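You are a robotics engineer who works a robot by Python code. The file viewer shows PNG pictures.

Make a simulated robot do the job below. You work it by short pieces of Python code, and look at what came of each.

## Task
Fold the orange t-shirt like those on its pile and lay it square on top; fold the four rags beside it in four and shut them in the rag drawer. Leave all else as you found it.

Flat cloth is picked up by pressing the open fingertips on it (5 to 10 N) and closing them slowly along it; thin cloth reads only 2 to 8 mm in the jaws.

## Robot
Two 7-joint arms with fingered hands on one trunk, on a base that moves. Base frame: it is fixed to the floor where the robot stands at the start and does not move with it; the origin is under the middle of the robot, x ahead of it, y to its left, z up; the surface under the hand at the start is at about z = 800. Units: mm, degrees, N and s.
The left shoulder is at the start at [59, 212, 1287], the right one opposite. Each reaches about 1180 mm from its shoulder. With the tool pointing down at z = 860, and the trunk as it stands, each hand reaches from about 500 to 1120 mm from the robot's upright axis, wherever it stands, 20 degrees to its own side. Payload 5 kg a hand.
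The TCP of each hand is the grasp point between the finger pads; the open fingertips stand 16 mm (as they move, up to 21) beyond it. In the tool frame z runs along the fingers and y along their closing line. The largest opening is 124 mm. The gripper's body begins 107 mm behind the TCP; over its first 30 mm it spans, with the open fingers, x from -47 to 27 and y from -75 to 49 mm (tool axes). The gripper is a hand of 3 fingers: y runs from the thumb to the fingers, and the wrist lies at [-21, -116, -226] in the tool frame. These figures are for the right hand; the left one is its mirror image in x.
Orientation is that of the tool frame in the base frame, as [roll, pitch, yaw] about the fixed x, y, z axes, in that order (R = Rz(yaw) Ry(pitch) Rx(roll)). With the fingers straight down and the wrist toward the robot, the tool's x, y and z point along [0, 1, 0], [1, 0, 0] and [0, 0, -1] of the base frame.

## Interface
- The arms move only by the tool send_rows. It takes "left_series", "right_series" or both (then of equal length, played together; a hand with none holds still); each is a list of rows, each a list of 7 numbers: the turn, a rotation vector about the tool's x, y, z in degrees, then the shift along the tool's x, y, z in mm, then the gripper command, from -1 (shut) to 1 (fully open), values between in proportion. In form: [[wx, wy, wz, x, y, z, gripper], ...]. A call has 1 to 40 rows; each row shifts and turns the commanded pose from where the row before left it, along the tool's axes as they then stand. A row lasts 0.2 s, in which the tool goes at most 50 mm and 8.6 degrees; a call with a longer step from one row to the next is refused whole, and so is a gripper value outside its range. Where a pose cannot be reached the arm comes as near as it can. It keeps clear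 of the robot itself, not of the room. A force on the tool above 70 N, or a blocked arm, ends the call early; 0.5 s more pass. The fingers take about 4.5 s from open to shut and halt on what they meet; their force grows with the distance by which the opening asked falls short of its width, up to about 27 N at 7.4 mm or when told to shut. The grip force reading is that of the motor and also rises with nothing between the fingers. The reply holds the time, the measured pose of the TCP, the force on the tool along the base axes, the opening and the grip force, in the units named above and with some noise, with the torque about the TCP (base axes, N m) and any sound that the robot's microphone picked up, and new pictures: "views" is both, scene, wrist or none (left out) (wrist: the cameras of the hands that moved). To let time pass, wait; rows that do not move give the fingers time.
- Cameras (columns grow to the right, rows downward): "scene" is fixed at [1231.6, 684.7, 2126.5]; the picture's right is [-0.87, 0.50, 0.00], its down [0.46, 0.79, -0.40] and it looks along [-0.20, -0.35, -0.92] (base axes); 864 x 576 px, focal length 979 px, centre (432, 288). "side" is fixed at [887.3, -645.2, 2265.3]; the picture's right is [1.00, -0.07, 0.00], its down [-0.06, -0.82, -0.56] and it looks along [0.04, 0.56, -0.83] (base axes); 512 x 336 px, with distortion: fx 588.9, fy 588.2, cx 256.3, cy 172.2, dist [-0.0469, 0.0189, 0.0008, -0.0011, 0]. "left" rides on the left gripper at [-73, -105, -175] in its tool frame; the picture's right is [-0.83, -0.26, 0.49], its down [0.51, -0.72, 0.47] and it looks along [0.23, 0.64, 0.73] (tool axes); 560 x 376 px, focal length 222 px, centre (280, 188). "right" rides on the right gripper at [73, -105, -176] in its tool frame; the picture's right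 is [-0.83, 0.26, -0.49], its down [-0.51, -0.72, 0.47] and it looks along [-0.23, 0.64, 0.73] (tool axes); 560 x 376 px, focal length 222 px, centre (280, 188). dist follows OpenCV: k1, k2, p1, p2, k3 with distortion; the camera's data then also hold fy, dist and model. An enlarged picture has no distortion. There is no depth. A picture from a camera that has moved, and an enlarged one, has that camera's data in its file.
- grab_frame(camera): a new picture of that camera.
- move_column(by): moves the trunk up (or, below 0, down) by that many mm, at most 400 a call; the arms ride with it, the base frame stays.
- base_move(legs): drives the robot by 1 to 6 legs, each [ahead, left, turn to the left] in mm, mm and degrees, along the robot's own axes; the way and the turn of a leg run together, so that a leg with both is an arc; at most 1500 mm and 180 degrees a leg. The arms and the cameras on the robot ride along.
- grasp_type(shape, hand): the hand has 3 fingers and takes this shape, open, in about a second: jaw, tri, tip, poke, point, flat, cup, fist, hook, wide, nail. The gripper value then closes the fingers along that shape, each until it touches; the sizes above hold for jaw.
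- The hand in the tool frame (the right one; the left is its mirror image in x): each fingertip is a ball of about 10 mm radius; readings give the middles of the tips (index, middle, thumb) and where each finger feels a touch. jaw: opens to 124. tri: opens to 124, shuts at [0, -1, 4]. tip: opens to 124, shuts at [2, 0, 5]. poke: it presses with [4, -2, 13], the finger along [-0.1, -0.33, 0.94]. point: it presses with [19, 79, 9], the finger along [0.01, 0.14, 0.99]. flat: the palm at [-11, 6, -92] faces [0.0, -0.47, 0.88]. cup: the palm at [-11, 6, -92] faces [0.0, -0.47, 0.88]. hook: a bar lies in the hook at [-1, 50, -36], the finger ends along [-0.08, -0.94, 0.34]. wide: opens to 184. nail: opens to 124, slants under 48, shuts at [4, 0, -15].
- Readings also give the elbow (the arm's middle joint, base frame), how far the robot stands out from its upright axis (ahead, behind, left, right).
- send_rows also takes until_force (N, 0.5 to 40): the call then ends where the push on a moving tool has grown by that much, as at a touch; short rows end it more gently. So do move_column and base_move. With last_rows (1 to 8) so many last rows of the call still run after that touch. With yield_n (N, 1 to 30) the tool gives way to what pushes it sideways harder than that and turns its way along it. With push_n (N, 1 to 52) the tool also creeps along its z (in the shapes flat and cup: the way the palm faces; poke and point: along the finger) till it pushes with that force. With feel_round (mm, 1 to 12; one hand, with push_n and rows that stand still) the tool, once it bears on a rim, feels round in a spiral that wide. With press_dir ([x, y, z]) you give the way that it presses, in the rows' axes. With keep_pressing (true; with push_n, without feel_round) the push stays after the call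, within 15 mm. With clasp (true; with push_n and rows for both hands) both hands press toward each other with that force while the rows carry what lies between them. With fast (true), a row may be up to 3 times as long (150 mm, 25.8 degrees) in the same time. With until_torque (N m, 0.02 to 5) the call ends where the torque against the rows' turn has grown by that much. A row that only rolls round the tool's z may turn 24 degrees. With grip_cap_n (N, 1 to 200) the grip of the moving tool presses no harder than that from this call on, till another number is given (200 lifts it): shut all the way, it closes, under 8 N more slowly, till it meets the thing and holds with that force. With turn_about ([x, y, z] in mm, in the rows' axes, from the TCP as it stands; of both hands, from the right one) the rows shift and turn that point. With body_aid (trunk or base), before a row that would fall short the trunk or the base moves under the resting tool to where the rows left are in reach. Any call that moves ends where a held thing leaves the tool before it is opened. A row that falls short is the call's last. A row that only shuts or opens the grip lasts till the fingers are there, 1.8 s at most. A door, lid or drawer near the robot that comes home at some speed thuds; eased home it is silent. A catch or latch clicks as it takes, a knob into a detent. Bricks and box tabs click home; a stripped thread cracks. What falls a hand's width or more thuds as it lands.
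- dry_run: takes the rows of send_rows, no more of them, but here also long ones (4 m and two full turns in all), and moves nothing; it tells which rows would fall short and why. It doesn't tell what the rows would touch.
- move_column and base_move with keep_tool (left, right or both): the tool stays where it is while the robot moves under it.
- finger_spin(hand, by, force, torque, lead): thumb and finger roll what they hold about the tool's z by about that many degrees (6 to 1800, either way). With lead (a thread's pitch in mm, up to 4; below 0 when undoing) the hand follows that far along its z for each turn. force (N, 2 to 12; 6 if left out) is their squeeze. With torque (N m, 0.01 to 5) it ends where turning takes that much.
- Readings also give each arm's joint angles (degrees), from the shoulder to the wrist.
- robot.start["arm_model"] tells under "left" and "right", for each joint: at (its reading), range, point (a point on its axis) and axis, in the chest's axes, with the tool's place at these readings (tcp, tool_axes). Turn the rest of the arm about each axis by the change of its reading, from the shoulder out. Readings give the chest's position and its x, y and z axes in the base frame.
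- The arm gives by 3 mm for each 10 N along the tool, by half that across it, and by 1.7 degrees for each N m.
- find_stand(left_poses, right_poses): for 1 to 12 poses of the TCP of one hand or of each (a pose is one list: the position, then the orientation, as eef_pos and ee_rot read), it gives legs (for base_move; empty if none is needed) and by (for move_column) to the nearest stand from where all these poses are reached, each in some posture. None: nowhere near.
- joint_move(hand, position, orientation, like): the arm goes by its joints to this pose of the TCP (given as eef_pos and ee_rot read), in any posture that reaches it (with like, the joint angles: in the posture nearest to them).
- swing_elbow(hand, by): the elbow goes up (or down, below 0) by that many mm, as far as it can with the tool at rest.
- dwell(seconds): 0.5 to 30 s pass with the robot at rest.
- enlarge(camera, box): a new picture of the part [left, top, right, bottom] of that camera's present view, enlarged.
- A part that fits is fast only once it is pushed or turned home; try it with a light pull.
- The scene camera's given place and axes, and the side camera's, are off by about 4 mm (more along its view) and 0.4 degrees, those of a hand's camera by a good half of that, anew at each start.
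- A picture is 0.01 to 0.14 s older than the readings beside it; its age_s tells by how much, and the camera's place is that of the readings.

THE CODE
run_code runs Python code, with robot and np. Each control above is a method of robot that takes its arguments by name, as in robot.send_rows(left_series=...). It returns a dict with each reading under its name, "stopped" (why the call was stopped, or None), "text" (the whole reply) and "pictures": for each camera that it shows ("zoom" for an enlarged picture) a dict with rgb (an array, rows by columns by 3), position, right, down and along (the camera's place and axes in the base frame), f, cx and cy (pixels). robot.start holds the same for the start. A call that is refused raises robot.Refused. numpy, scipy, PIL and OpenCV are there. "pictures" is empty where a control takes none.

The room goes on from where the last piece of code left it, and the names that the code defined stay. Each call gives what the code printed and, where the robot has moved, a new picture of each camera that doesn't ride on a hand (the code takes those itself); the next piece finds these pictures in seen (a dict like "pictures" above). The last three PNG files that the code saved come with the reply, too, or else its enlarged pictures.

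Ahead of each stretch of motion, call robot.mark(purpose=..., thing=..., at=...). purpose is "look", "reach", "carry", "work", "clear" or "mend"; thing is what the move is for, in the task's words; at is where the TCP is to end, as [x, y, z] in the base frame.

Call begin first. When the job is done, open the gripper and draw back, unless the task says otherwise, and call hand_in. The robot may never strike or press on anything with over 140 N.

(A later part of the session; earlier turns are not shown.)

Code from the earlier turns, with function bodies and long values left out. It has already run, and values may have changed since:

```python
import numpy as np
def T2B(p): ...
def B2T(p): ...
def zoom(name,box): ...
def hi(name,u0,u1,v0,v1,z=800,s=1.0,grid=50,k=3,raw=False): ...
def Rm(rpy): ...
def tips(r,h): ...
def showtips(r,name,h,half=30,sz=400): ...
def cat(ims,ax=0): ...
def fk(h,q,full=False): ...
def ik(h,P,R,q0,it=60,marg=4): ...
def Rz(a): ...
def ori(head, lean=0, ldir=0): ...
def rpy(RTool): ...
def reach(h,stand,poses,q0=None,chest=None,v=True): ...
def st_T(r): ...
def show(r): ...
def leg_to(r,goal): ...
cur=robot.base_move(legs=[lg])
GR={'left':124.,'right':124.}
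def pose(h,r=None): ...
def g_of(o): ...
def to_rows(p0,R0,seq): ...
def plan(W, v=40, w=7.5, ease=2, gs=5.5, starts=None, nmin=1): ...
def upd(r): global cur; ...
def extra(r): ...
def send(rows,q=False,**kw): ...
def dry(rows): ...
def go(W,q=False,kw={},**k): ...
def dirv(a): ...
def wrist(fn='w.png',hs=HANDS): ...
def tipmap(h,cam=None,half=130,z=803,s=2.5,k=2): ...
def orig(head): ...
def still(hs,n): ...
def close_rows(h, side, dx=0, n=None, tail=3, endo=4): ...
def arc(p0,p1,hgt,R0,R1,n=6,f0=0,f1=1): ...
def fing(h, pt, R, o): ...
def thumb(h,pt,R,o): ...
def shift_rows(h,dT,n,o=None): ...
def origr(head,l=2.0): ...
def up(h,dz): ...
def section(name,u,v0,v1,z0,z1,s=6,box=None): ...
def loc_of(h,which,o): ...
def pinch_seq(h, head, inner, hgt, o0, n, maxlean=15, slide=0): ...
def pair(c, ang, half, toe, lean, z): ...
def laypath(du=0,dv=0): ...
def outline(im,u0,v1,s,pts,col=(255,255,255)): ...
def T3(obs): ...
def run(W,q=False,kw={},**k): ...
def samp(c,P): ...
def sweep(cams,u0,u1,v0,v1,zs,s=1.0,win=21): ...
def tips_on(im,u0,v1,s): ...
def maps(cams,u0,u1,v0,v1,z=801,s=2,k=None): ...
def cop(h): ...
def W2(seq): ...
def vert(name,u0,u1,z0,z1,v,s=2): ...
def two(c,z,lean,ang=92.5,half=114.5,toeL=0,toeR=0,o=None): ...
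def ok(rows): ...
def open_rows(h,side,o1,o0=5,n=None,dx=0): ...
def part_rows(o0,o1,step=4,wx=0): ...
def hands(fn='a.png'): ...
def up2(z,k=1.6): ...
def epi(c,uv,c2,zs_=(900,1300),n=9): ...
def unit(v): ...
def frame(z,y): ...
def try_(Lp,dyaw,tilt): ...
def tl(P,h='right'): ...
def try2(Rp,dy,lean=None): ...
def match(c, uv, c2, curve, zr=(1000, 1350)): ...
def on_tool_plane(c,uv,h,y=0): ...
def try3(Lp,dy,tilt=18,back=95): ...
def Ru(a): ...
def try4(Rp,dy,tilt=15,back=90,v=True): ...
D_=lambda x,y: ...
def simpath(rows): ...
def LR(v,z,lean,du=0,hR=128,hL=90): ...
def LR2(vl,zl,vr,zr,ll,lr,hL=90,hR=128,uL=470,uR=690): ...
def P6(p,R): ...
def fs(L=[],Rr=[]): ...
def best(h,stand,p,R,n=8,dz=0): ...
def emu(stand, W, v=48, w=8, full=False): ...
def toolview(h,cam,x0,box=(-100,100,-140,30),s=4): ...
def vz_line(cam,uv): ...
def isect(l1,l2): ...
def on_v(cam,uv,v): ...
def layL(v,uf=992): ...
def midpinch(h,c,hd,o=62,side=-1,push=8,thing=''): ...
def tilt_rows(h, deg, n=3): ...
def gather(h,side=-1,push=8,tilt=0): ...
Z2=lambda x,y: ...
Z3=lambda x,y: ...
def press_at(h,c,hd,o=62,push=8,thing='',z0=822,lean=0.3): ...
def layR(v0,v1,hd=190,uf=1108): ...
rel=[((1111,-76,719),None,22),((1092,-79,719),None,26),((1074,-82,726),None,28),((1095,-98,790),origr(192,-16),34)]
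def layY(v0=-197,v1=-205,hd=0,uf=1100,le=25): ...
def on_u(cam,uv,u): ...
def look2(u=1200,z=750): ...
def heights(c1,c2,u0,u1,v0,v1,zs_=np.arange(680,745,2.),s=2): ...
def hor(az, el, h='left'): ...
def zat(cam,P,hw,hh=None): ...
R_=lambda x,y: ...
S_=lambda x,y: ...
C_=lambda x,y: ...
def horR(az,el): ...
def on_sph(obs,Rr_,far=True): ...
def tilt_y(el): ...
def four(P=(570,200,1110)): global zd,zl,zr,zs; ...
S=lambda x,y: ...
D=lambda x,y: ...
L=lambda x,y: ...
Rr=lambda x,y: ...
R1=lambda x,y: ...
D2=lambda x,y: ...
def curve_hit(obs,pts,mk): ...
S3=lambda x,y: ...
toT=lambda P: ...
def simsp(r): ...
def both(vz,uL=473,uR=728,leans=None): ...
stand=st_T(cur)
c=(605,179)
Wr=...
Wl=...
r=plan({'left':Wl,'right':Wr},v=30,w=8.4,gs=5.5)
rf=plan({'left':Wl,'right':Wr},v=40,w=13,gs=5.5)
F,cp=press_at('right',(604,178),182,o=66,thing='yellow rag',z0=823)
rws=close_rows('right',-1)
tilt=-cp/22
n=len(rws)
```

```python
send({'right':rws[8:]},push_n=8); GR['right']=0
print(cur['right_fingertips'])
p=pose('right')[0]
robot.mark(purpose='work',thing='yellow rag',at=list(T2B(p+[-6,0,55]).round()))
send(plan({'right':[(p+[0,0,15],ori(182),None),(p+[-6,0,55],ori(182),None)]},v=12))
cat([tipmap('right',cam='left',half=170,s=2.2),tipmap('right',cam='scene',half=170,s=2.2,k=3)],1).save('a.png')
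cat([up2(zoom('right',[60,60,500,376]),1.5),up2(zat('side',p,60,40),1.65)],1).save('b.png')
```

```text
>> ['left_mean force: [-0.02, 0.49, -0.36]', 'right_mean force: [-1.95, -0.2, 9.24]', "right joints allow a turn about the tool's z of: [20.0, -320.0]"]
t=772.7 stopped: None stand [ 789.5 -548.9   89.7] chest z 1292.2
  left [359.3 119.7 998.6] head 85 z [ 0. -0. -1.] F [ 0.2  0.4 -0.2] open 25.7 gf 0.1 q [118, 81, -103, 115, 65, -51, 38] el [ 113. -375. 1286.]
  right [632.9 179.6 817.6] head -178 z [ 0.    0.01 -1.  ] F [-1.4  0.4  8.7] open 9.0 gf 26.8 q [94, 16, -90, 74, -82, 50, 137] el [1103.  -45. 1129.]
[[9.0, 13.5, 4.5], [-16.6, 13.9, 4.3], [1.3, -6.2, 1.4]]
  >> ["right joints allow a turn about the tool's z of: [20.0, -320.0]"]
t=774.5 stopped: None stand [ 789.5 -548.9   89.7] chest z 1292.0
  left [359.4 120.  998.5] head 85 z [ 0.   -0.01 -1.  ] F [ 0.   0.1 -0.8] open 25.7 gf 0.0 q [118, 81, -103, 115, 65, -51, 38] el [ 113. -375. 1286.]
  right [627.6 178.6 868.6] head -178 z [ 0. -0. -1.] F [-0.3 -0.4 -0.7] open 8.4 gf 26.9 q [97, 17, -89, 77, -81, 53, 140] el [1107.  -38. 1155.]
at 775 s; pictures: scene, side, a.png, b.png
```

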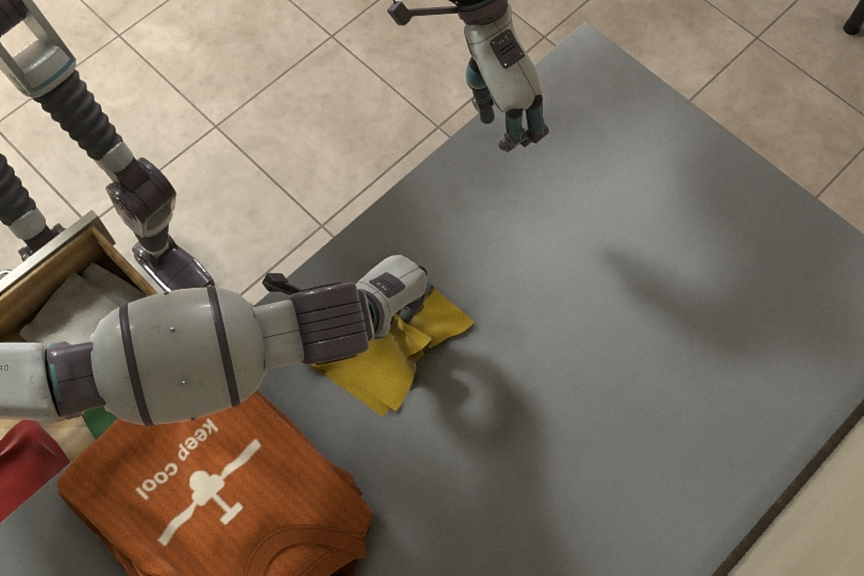

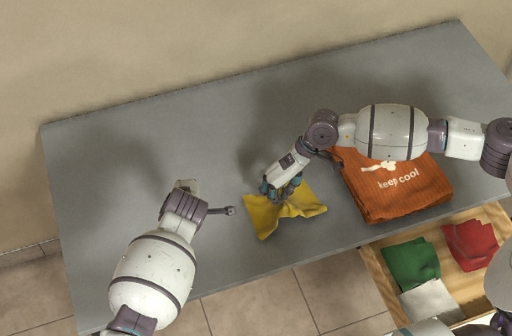

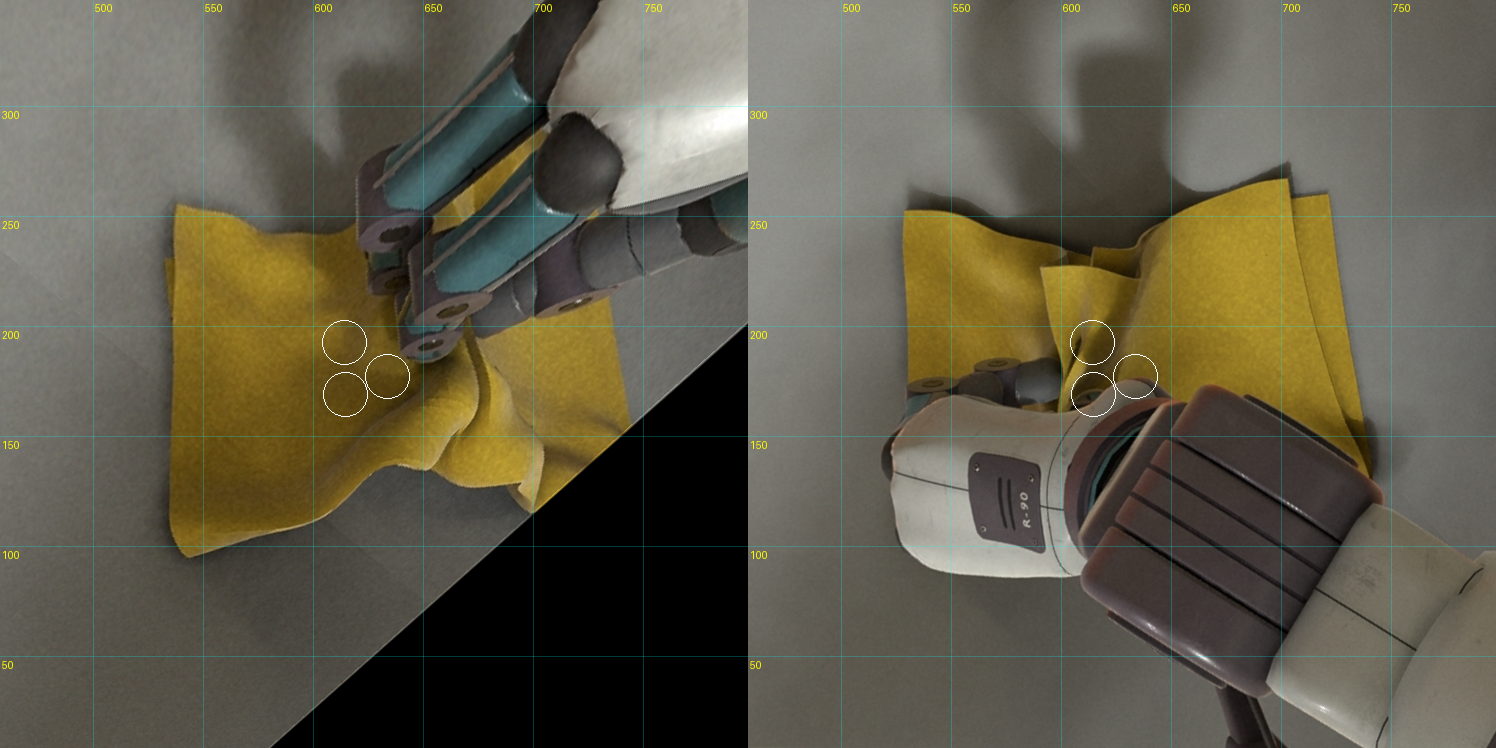

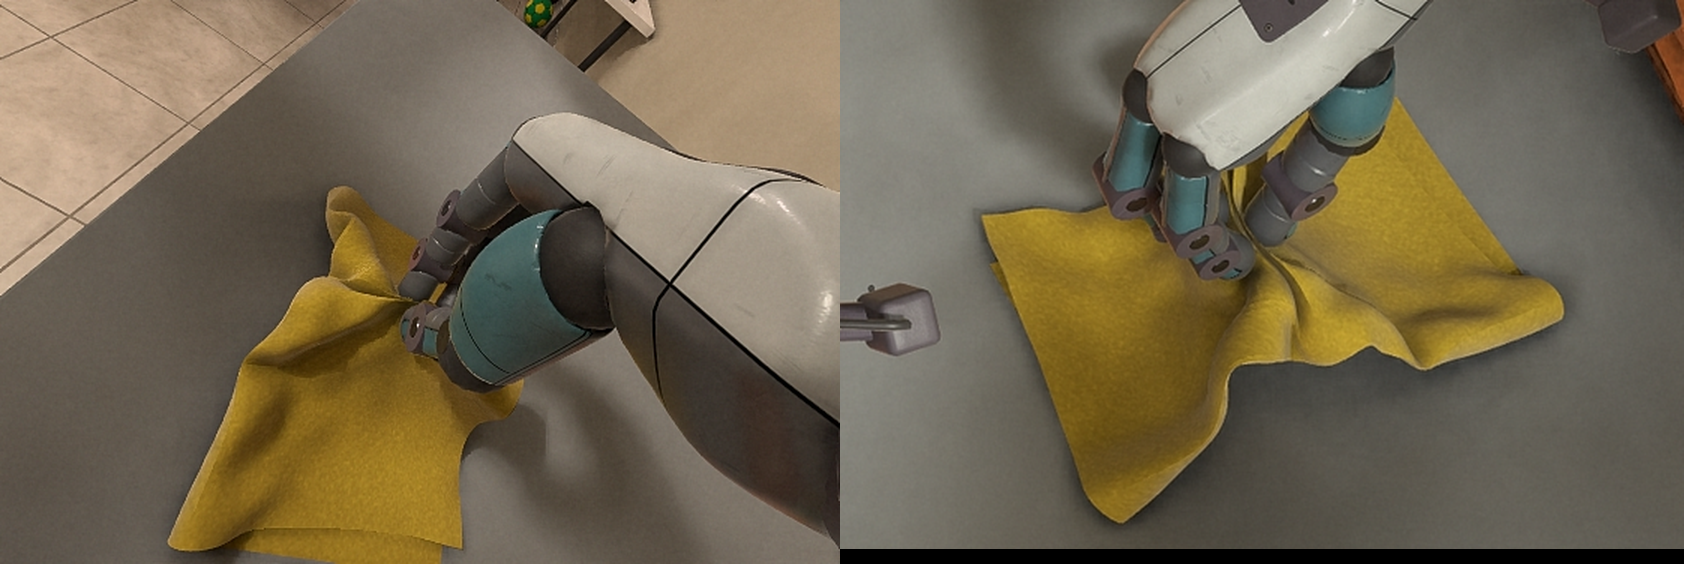

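```python
robot.mark(purpose='work',thing='yellow rag',at=list(T2B(np.array([640,170,1000.])).round()))
send(plan({'right':[((628,178,940),ori(182),None),((640,170,1000),ori(183),None)]},v=22))
robot.dwell(seconds=0.5)
p=pose('right')[0]; Pm=p+[0,0,-70]
cat([up2(zat('left',Pm,110,74),1.5),up2(zoom('right',[130,150,430,352]),1.5)],1).save('a.png')
cat([zat('scene',Pm,90,60)['rgb'],up2(zat('side',Pm,50,33),1.7)],1).save('b.png')
```

```text
>> ["right joints allow a turn about the tool's z of: [10.0, -330.0]"]
t=776.7 stopped: None stand [ 789.5 -549.    89.7] chest z 1292.0
  left [359.4 119.8 998.3] head 85 z [ 0.   -0.01 -1.  ] F [ 0.4  0.2 -0.5] open 25.7 gf 0.0 q [118, 81, -103, 115, 65, -51, 38] el [ 113. -375. 1286.]
  right [639.6 170.4 999.5] head -177 z [ 0.01 -0.   -1.  ] F [-0.1 -0.4 -0.8] open 8.4 gf 27.0 q [105, 20, -85, 84, -78, 60, 145] el [1132.  -30. 1221.]
at 778 s; pictures: scene, side, a.png, b.png
```

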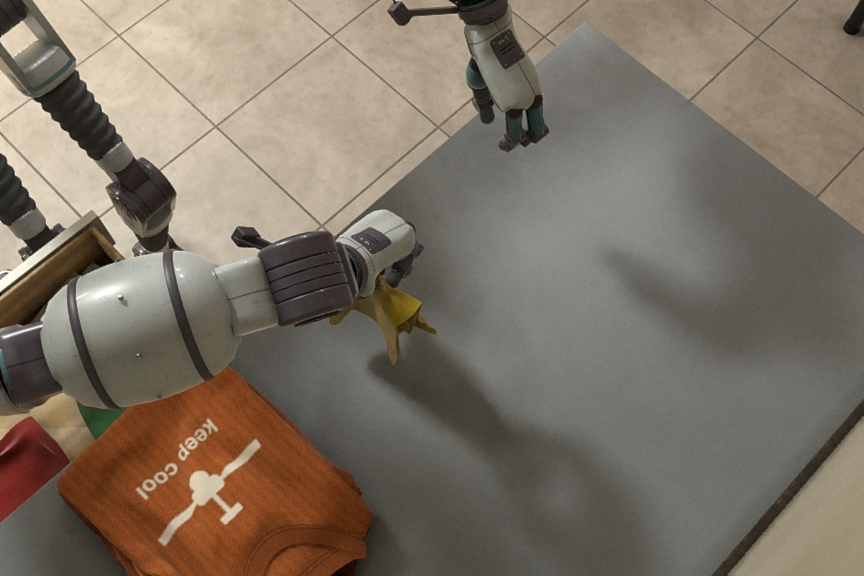

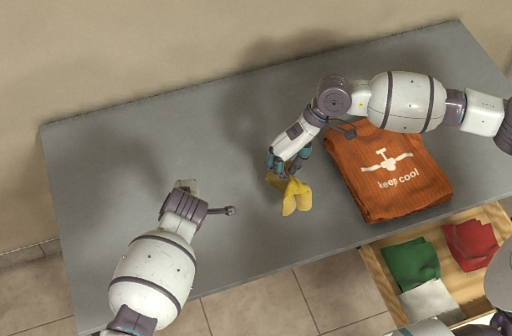

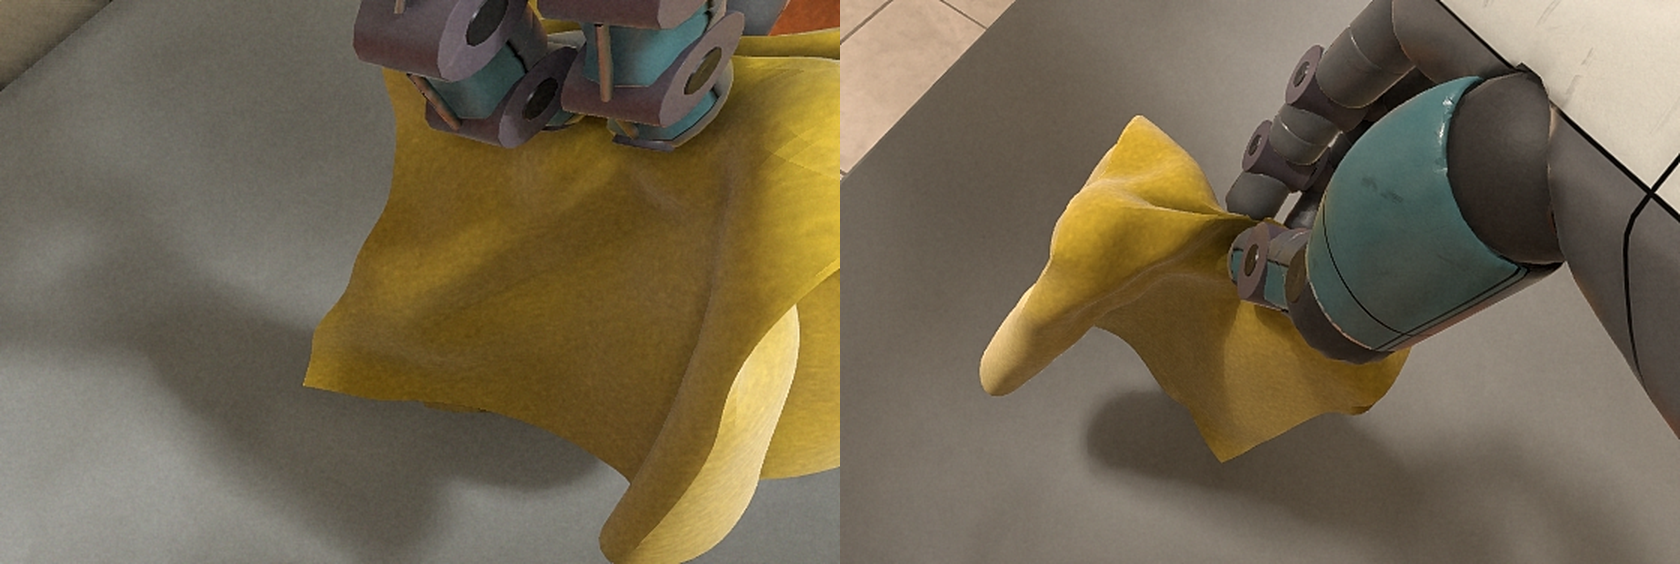

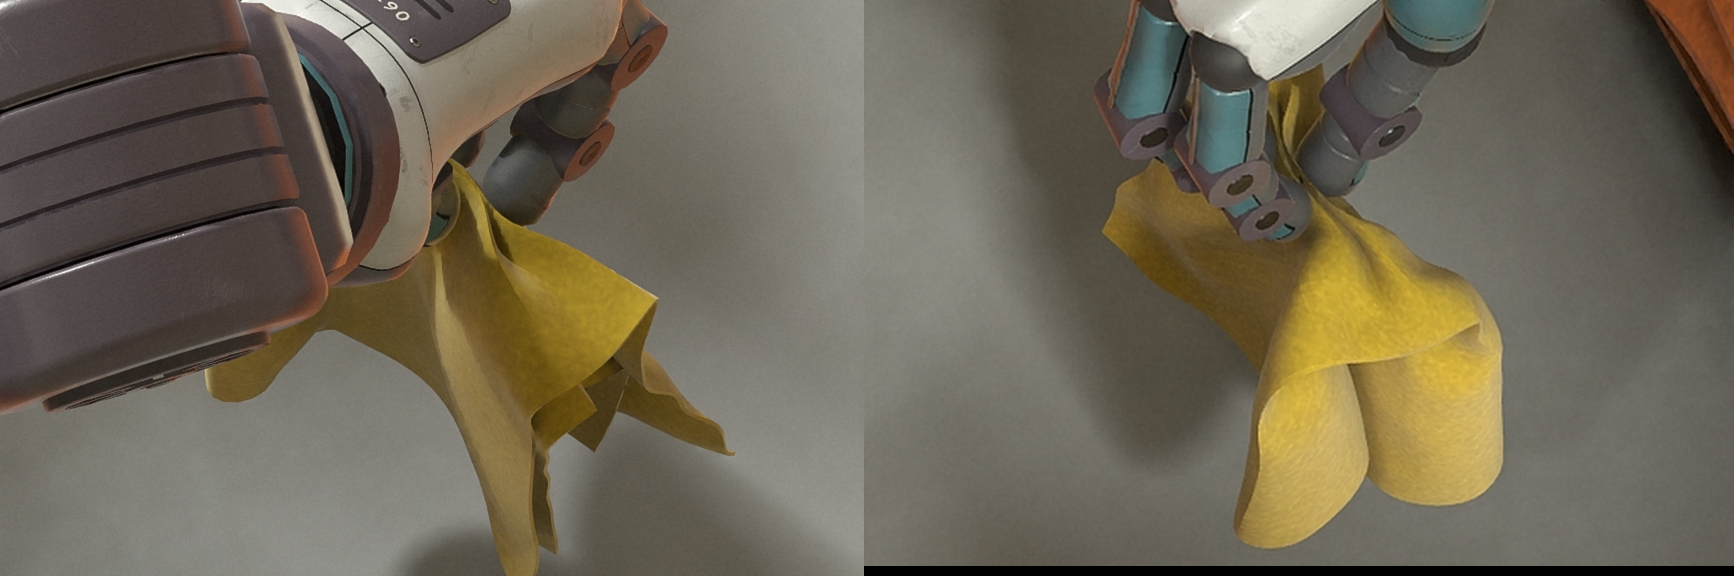

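```python
p,R=pose('right'); Pm=p+[0,0,-70]
zl=zat('left',Pm,165,110); zr=zoom('right',[130,150,430,352]); zs=zat('scene',Pm+[0,15,-20],105,70); zd=zat('side',Pm,50,33)
cat([up2(zl,1.5),up2(zr,1.5)],1).save('a.png')
cat([zs['rgb'],up2(zd,1.7)],1).save('b.png')
```

```text
at 778 s; pictures: a.png, b.png
```

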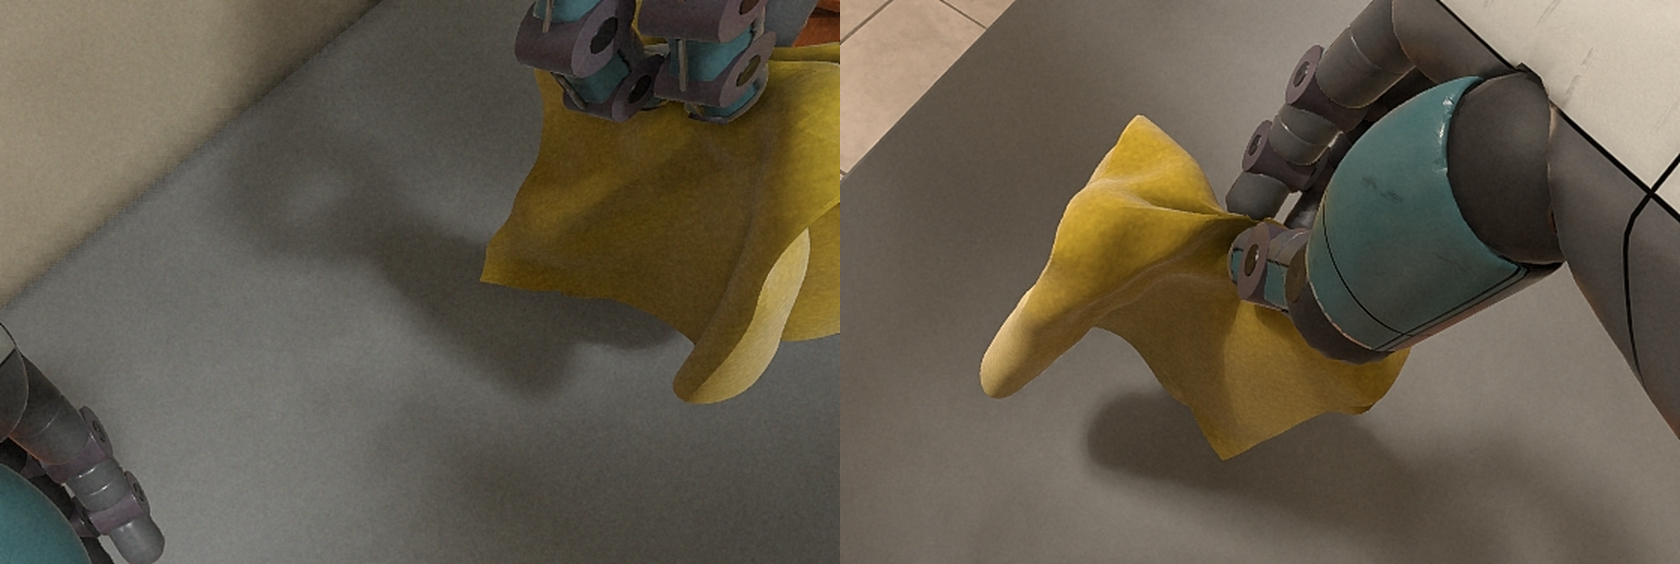

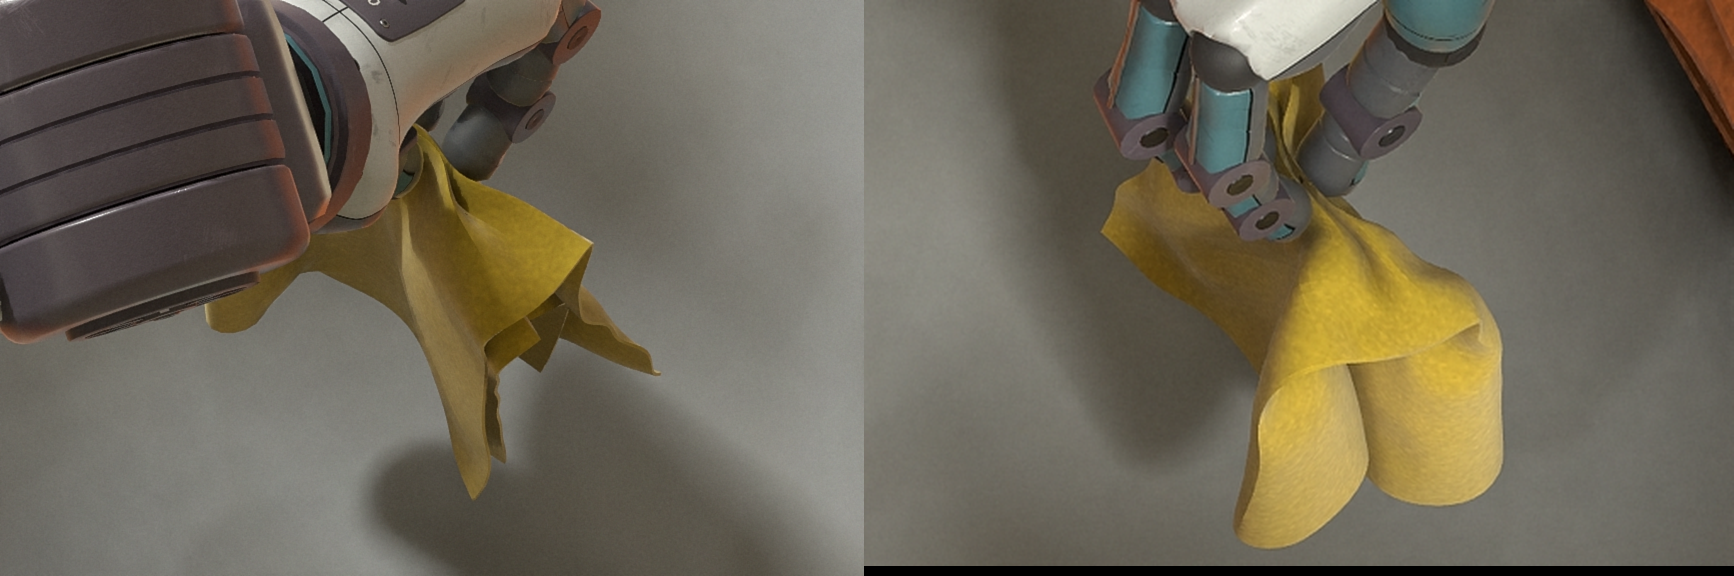

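```python
S=lambda x,y:(zs,(x,y)); D=lambda x,y:(zd,((x-864)/1.7,y/1.7)); L=lambda x,y:(zl,(x/1.5,y/1.5)); Rr=lambda x,y:(zr,((x-840)/1.5,y/1.5))
for n,o in [('L hem',[L(481,281),S(661,374),D(1103,232)]),('L fold',[L(692,402),D(1262,547)]),('R hem',[Rr(1222,461),S(474,498)]),('R fold',[Rr(995,396),D(1455,504),S(228,331)]),('ridge fold side',[Rr(1140,116),D(1265,400)]),('ridge fold side2',[Rr(1090,182),D(1478,325)])]:
    P,e=T3(o); print(n,P,e,'rel',(P-p).round())
```

```text
L hem [600.4 245.8 872.8] [3.9 3.2 1.2] rel [ -39.   75. -127.]
L fold [607.4 117.  870.7] [0.8 0.8] rel [ -32.  -53. -129.]
R hem [676.1 236.2 876.4] [2.9 2.9] rel [  36.   66. -123.]
R fold [684.6 128.  839.6] [7.6 4.3 5.1] rel [  45.  -42. -160.]
ridge fold side [602.3 114.5 966.9] [1.5 1.5] rel [-37. -56. -33.]
ridge fold side2 [ 660.2  105.1 1000.6] [7.7 7.7] rel [ 21. -65.   1.]
at 778 s; pictures: none, as the robot has not moved
```

```python
maps(['side','scene'],800,1320,-340,40,z=685,s=1.7).save('a.png')
Wc=[((720,140,1068),ori(186),None),((860,75,1090),ori(190),None),((1060,-15,1080),ori(192),None),((1270,-130,1010),ori(188),None),((1358,-203,905),ori(182),None)]
r=plan({'right':Wc},v=42); print(len(r['right']),ok(r))
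print(emu(stand,{'right':Wc+layR(-204,-208,hd=182,uf=1100)[1:]},full=True))
reach('right',stand,[(p_,R_) for p_,R_,_ in Wc+layR(-204,-208,hd=182,uf=1100)[1:]],q0=cur['right_joint angles'])
print(rel if 'rel' in globals() and not callable(rel) else '')
```

```text
24 (True, 'every row is in reach')
(26, 'every row is in reach')
right [ 720  140 1068] err 0 0 [107.  29. -82.  93. -73.  65. 143.] elbow [1207.  -61. 1252.]
right [ 860   75 1090] err 0 0 [107.  46. -79. 106. -67.  70. 136.] elbow [1326. -141. 1257.]
right [1060  -15 1080] err 0 0 [102.  72. -76. 116. -59.  76. 119.] elbow [1446. -313. 1263.]
right [1270 -130 1010] err 0 0 [ 94.  97. -79. 115. -54.  77.  93.] elbow [1480. -520. 1302.]
right [1358 -203  905] err 0 0 [ 87. 105. -91. 110. -52.  68.  76.] elbow [1473. -576. 1324.]
right [1310 -204  856] err 0 0 [ 85. 102. -95. 113. -55.  59.  78.] elbow [1477. -553. 1313.]
right [1242. -205.  824.] err 0 0 [ 82.  98. -95. 122. -68.  50.  93.] elbow [1480. -523. 1299.]
right [1184. -206.  777.] err 0 0 [ 78.  90. -96. 127. -94.  46. 118.] elbow [1480. -468. 1263.]
right [1132. -207.  734.] err 0 0 [  76.   79.  -98.  130. -117.   51.  143.] elbow [1466. -401. 1210.]
right [1100 -208  716] err 0 0 [  75.   73.  -99.  131. -127.   57.  154.] elbow [1448. -360. 1174.]
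[((1111, -76, 719), None, 22), ((1092, -79, 719), None, 26), ((1074, -82, 726), None, 28), ((1095, -98, 790), array([[ 2.07911691e-01, -9.40255822e-01,  2.69614018e-01],
       [-9.78147601e-01, -1.99857545e-01,  5.73082287e-02],
       [ 3.42431879e-17, -2.75637356e-01, -9.61261696e-01]]), 34)]
at 778 s; pictures: scene, side, a.png
```

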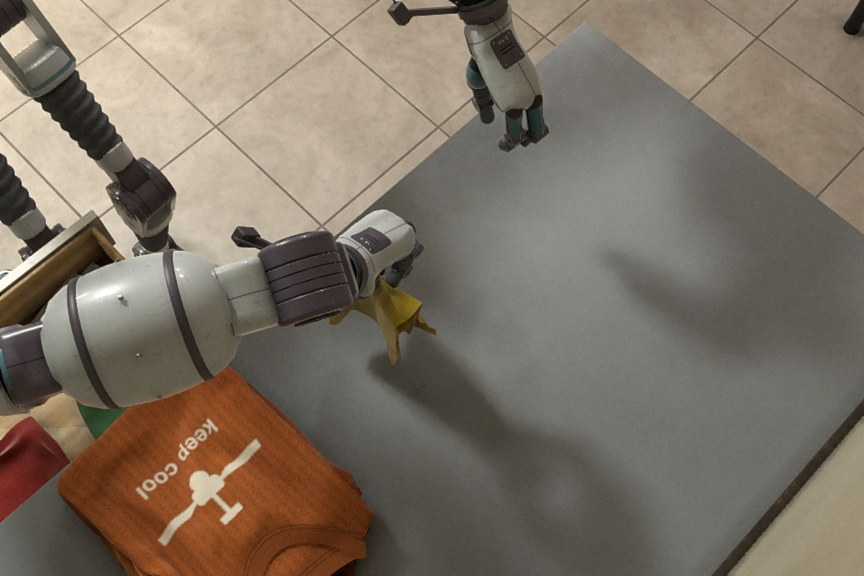

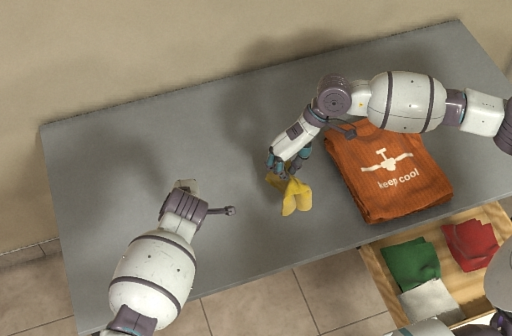

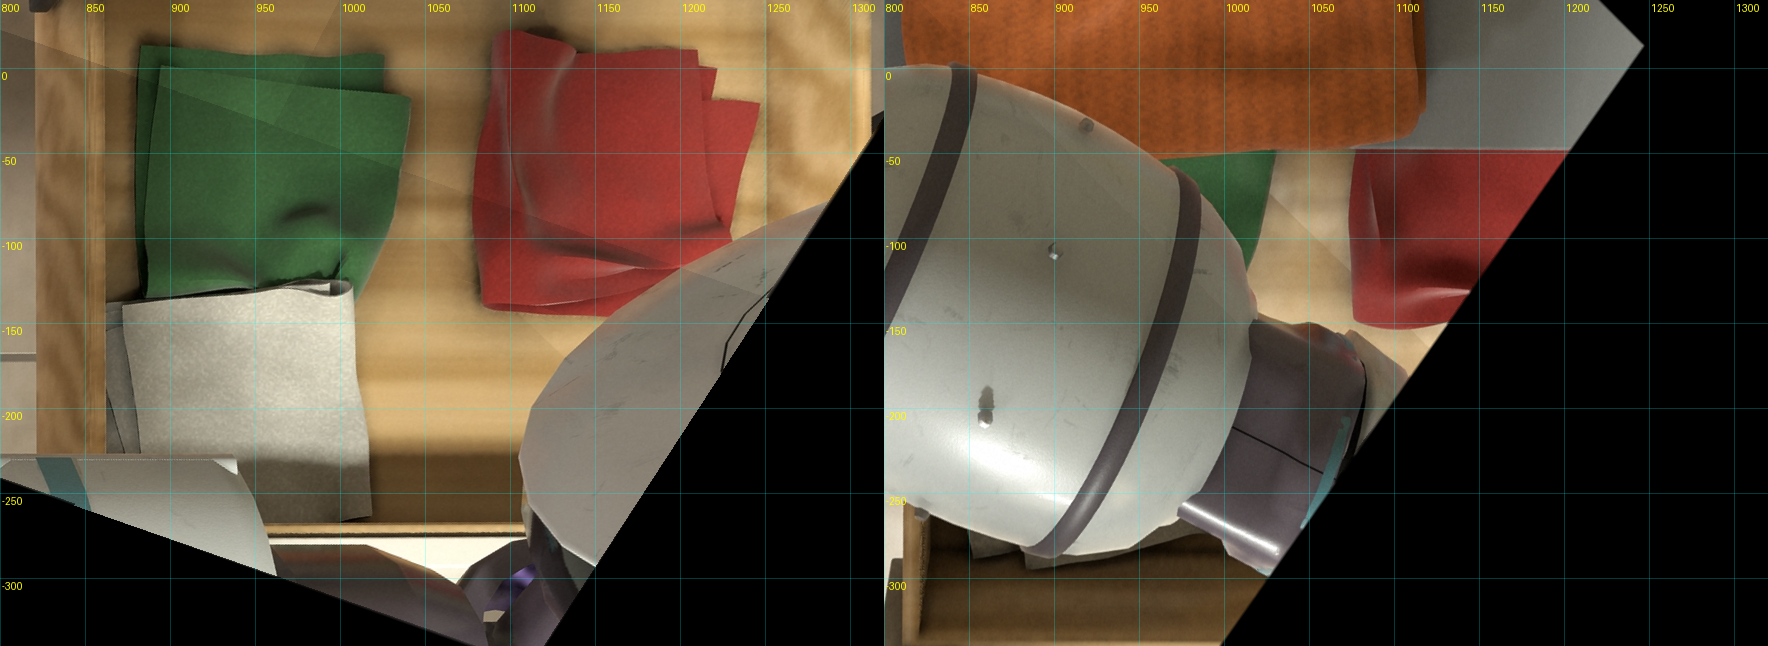

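```python
Wc=[((720,140,1068),ori(186),None),((860,75,1090),ori(190),None),((1060,-15,1080),ori(190),None),((1290,-135,1000),ori(185),None)]
r=plan({'right':Wc},v=42)
robot.mark(purpose='carry',thing='yellow rag',at=list(T2B(np.array([1090,-208,716.])).round()))
send(r)
hands('b.png')
```

```text
>> ["right joints allow a turn about the tool's z of: [70.0, -190.0]"]
t=782.7 stopped: None stand [ 789.5 -548.9   89.7] chest z 1292.5
  left [359.5 119.8 998.2] head 85 z [ 0.   -0.01 -1.  ] F [ 0.3 -0.1 -0.4] open 25.7 gf 0.1 q [118, 81, -103, 115, 65, -51, 38] el [ 113. -375. 1286.]
  right [1290.8 -133.5  996.6] head -175 z [-0.  0. -1.] F [-0.5 -0.6 -0.9] open 7.3 gf 26.7 q [96, 100, -83, 114, -54, 76, 91] el [1480. -532. 1302.]
at 783 s; pictures: scene, side, b.png
```

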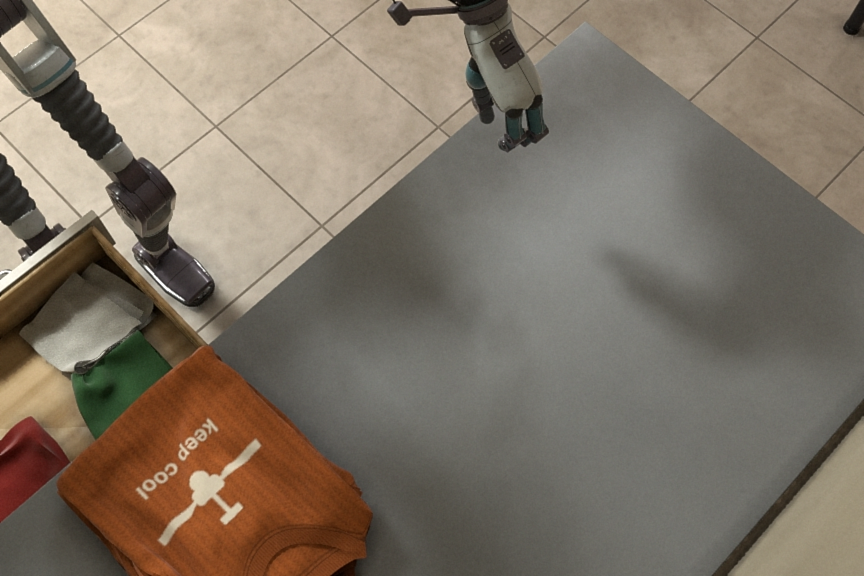

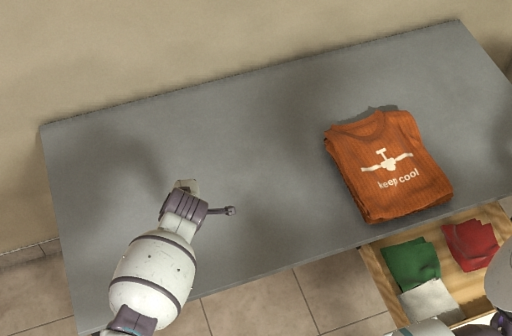

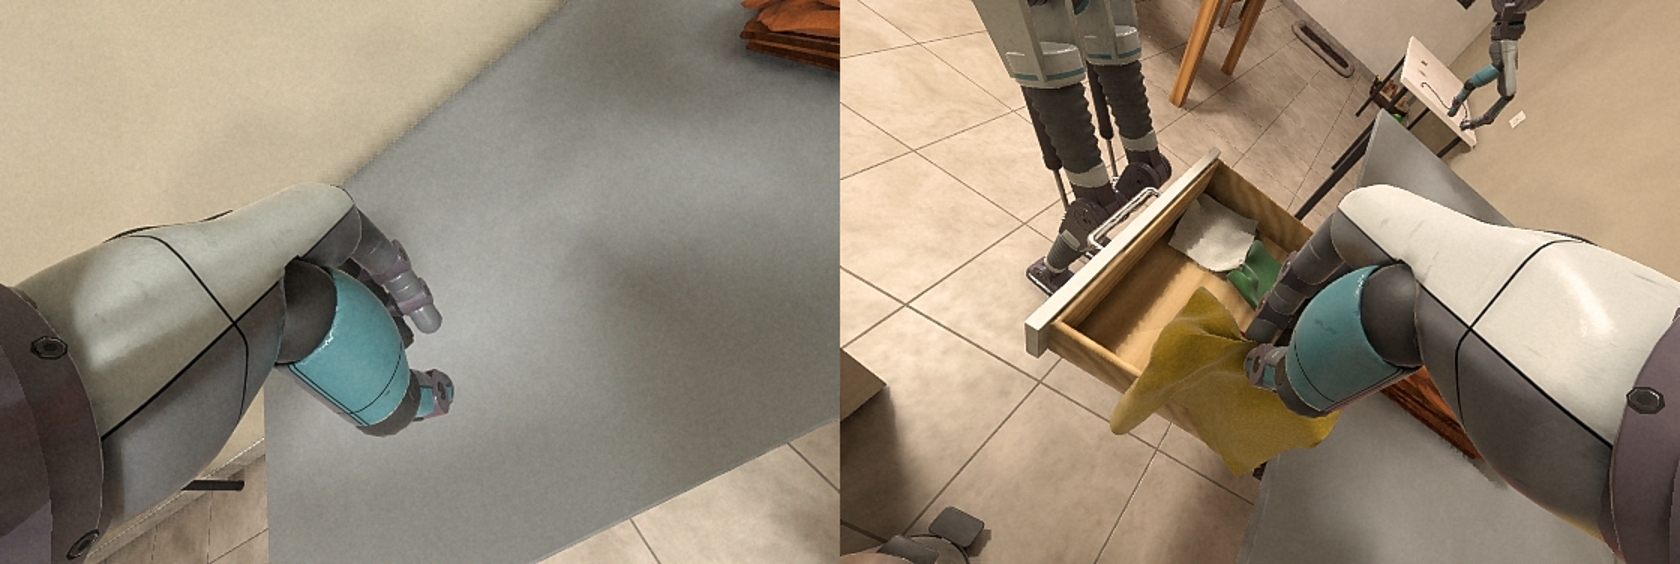

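```python
lay=layR(-200,-208,hd=183,uf=1090)
Wl=[((1342,-192,930),ori(183),None),((1340,-200,880),ori(183),None),((1305,-201,850),ori(183),None)]+lay[2:4]
r=plan({'right':Wl},v=24); print(ok(r)); send(r)
cat([up2(zoom('right',[100,110,420,325]),1.6),up2(zat('side',(1200,-200,760),70,46),1.75)],1).save('a.png')
```

```text
(True, 'every row is in reach')
  >> ["right joints allow a turn about the tool's z of: [30.0, -210.0]"]
t=788.5 stopped: None stand [ 789.5 -549.    89.7] chest z 1293.0
  left [359.7 120.3 998.3] head 85 z [ 0.   -0.01 -1.  ] F [ 0.2  0.3 -0.1] open 25.7 gf 0.0 q [118, 81, -103, 115, 65, -51, 38] el [ 113. -374. 1287.]
  right [1183.4 -202.4  776.9] head -177 z [ 0.25  0.01 -0.97] F [-0.5 -0.4 -0.9] open 7.0 gf 26.7 q [82, 90, -99, 128, -94, 46, 118] el [1481. -462. 1262.]
at 789 s; pictures: scene, side, a.png
```

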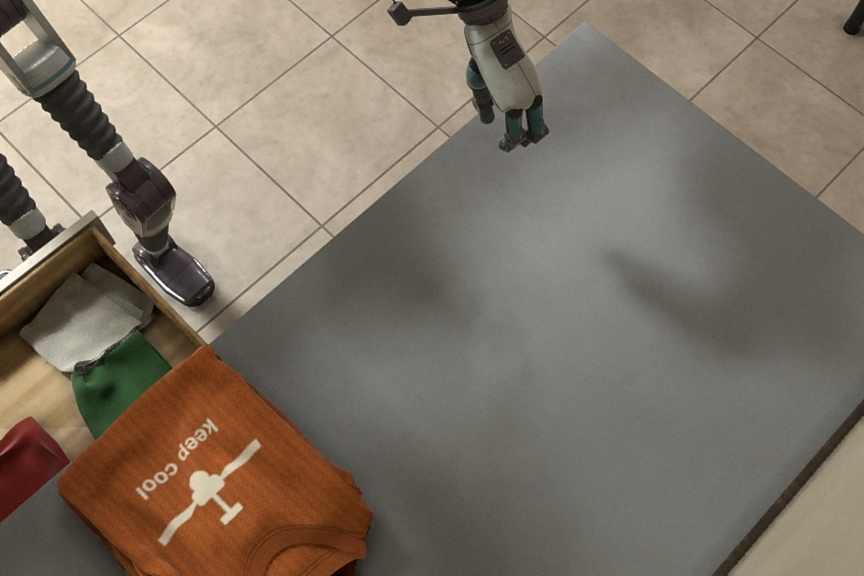

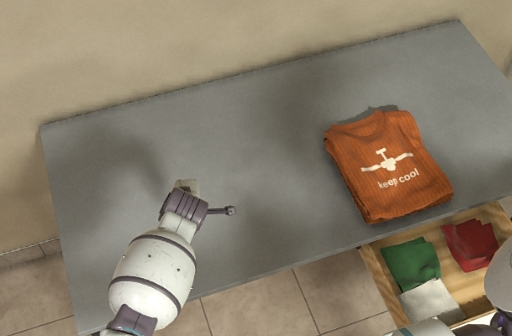

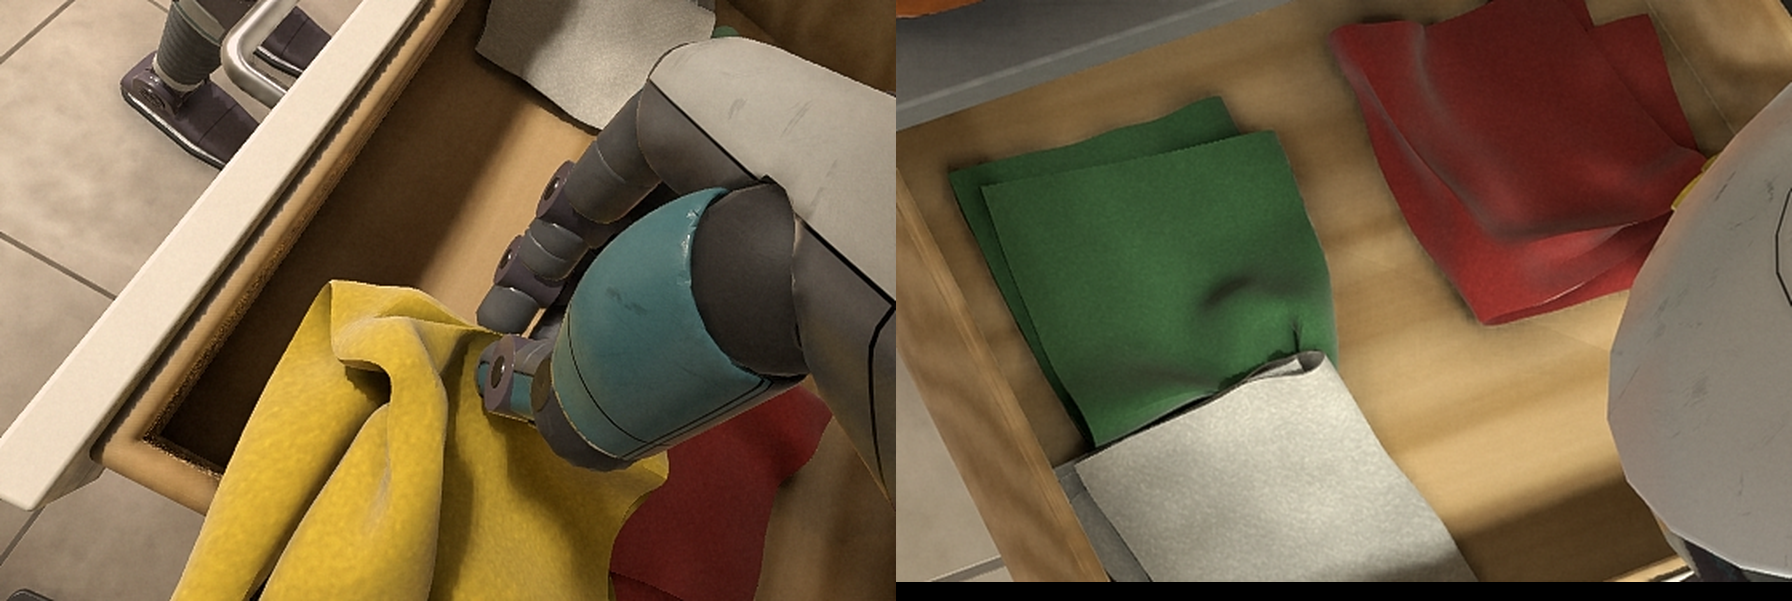

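```python
zr=zoom('right',[120,180,400,376]); up2(zr,2).save('a.png')
hi('right',1120,1380,-320,-100,z=762,s=3,k=2).save('b.png')
```

```text
at 790 s; pictures: a.png, b.png
```

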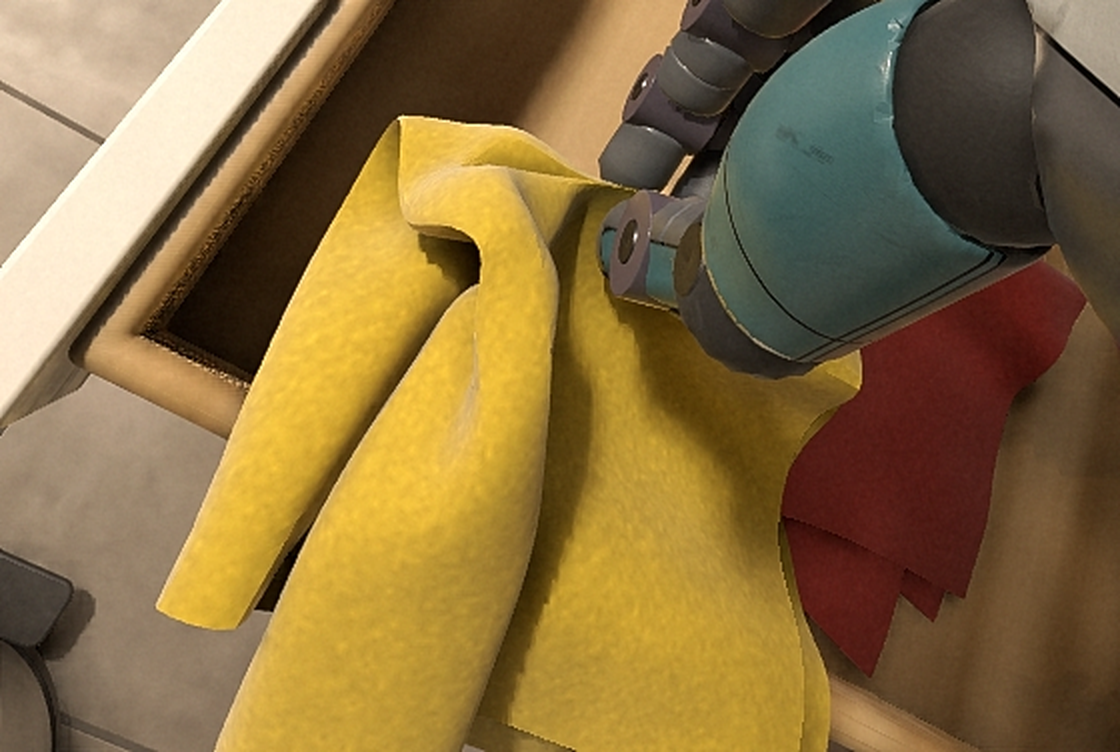

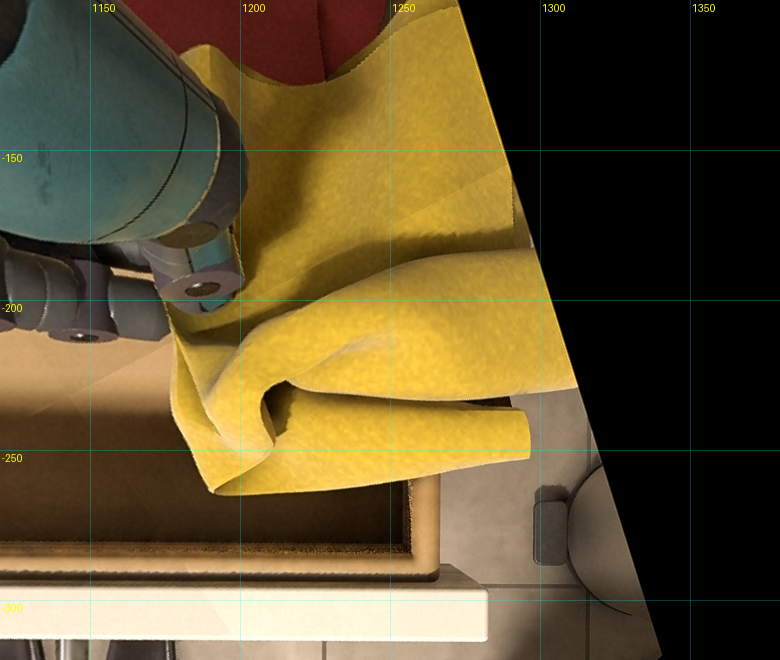

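```python
Wl=[((1160,-218,757),origr(182,-19),None),((1122,-220,733),origr(181,-24),None),((1085,-217,716),origr(180,-28),None)]
r=plan({'right':Wl},v=16); print(ok(r)); send(r)
zr=zoom('right',[100,150,420,376]); cat([up2(zr,1.6),up2(zat('side',(1150,-170,700),70,46),1.75)],1).save('a.png')
hi('right',1020,1300,-310,-90,z=690,s=3,k=2).save('b.png')
```

```text
(True, 'every row is in reach')
  >> ["right joints allow a turn about the tool's z of: [10.0, -200.0]"]
t=792.2 stopped: None stand [ 789.5 -549.    89.7] chest z 1292.0
  left [359.6 120.2 998.3] head 85 z [ 0.   -0.01 -1.  ] F [0.3 0.3 0. ] open 25.7 gf 0.1 q [118, 81, -103, 115, 65, -51, 38] el [ 112. -374. 1286.]
  right [1085.2 -217.   716.7] head -180 z [ 0.47  0.   -0.88] F [-0.1 -0.4 -0.9] open 6.8 gf 26.8 q [78, 72, -104, 133, -130, 57, 160] el [1447. -345. 1173.]
at 793 s; pictures: scene, side, a.png, b.png
```

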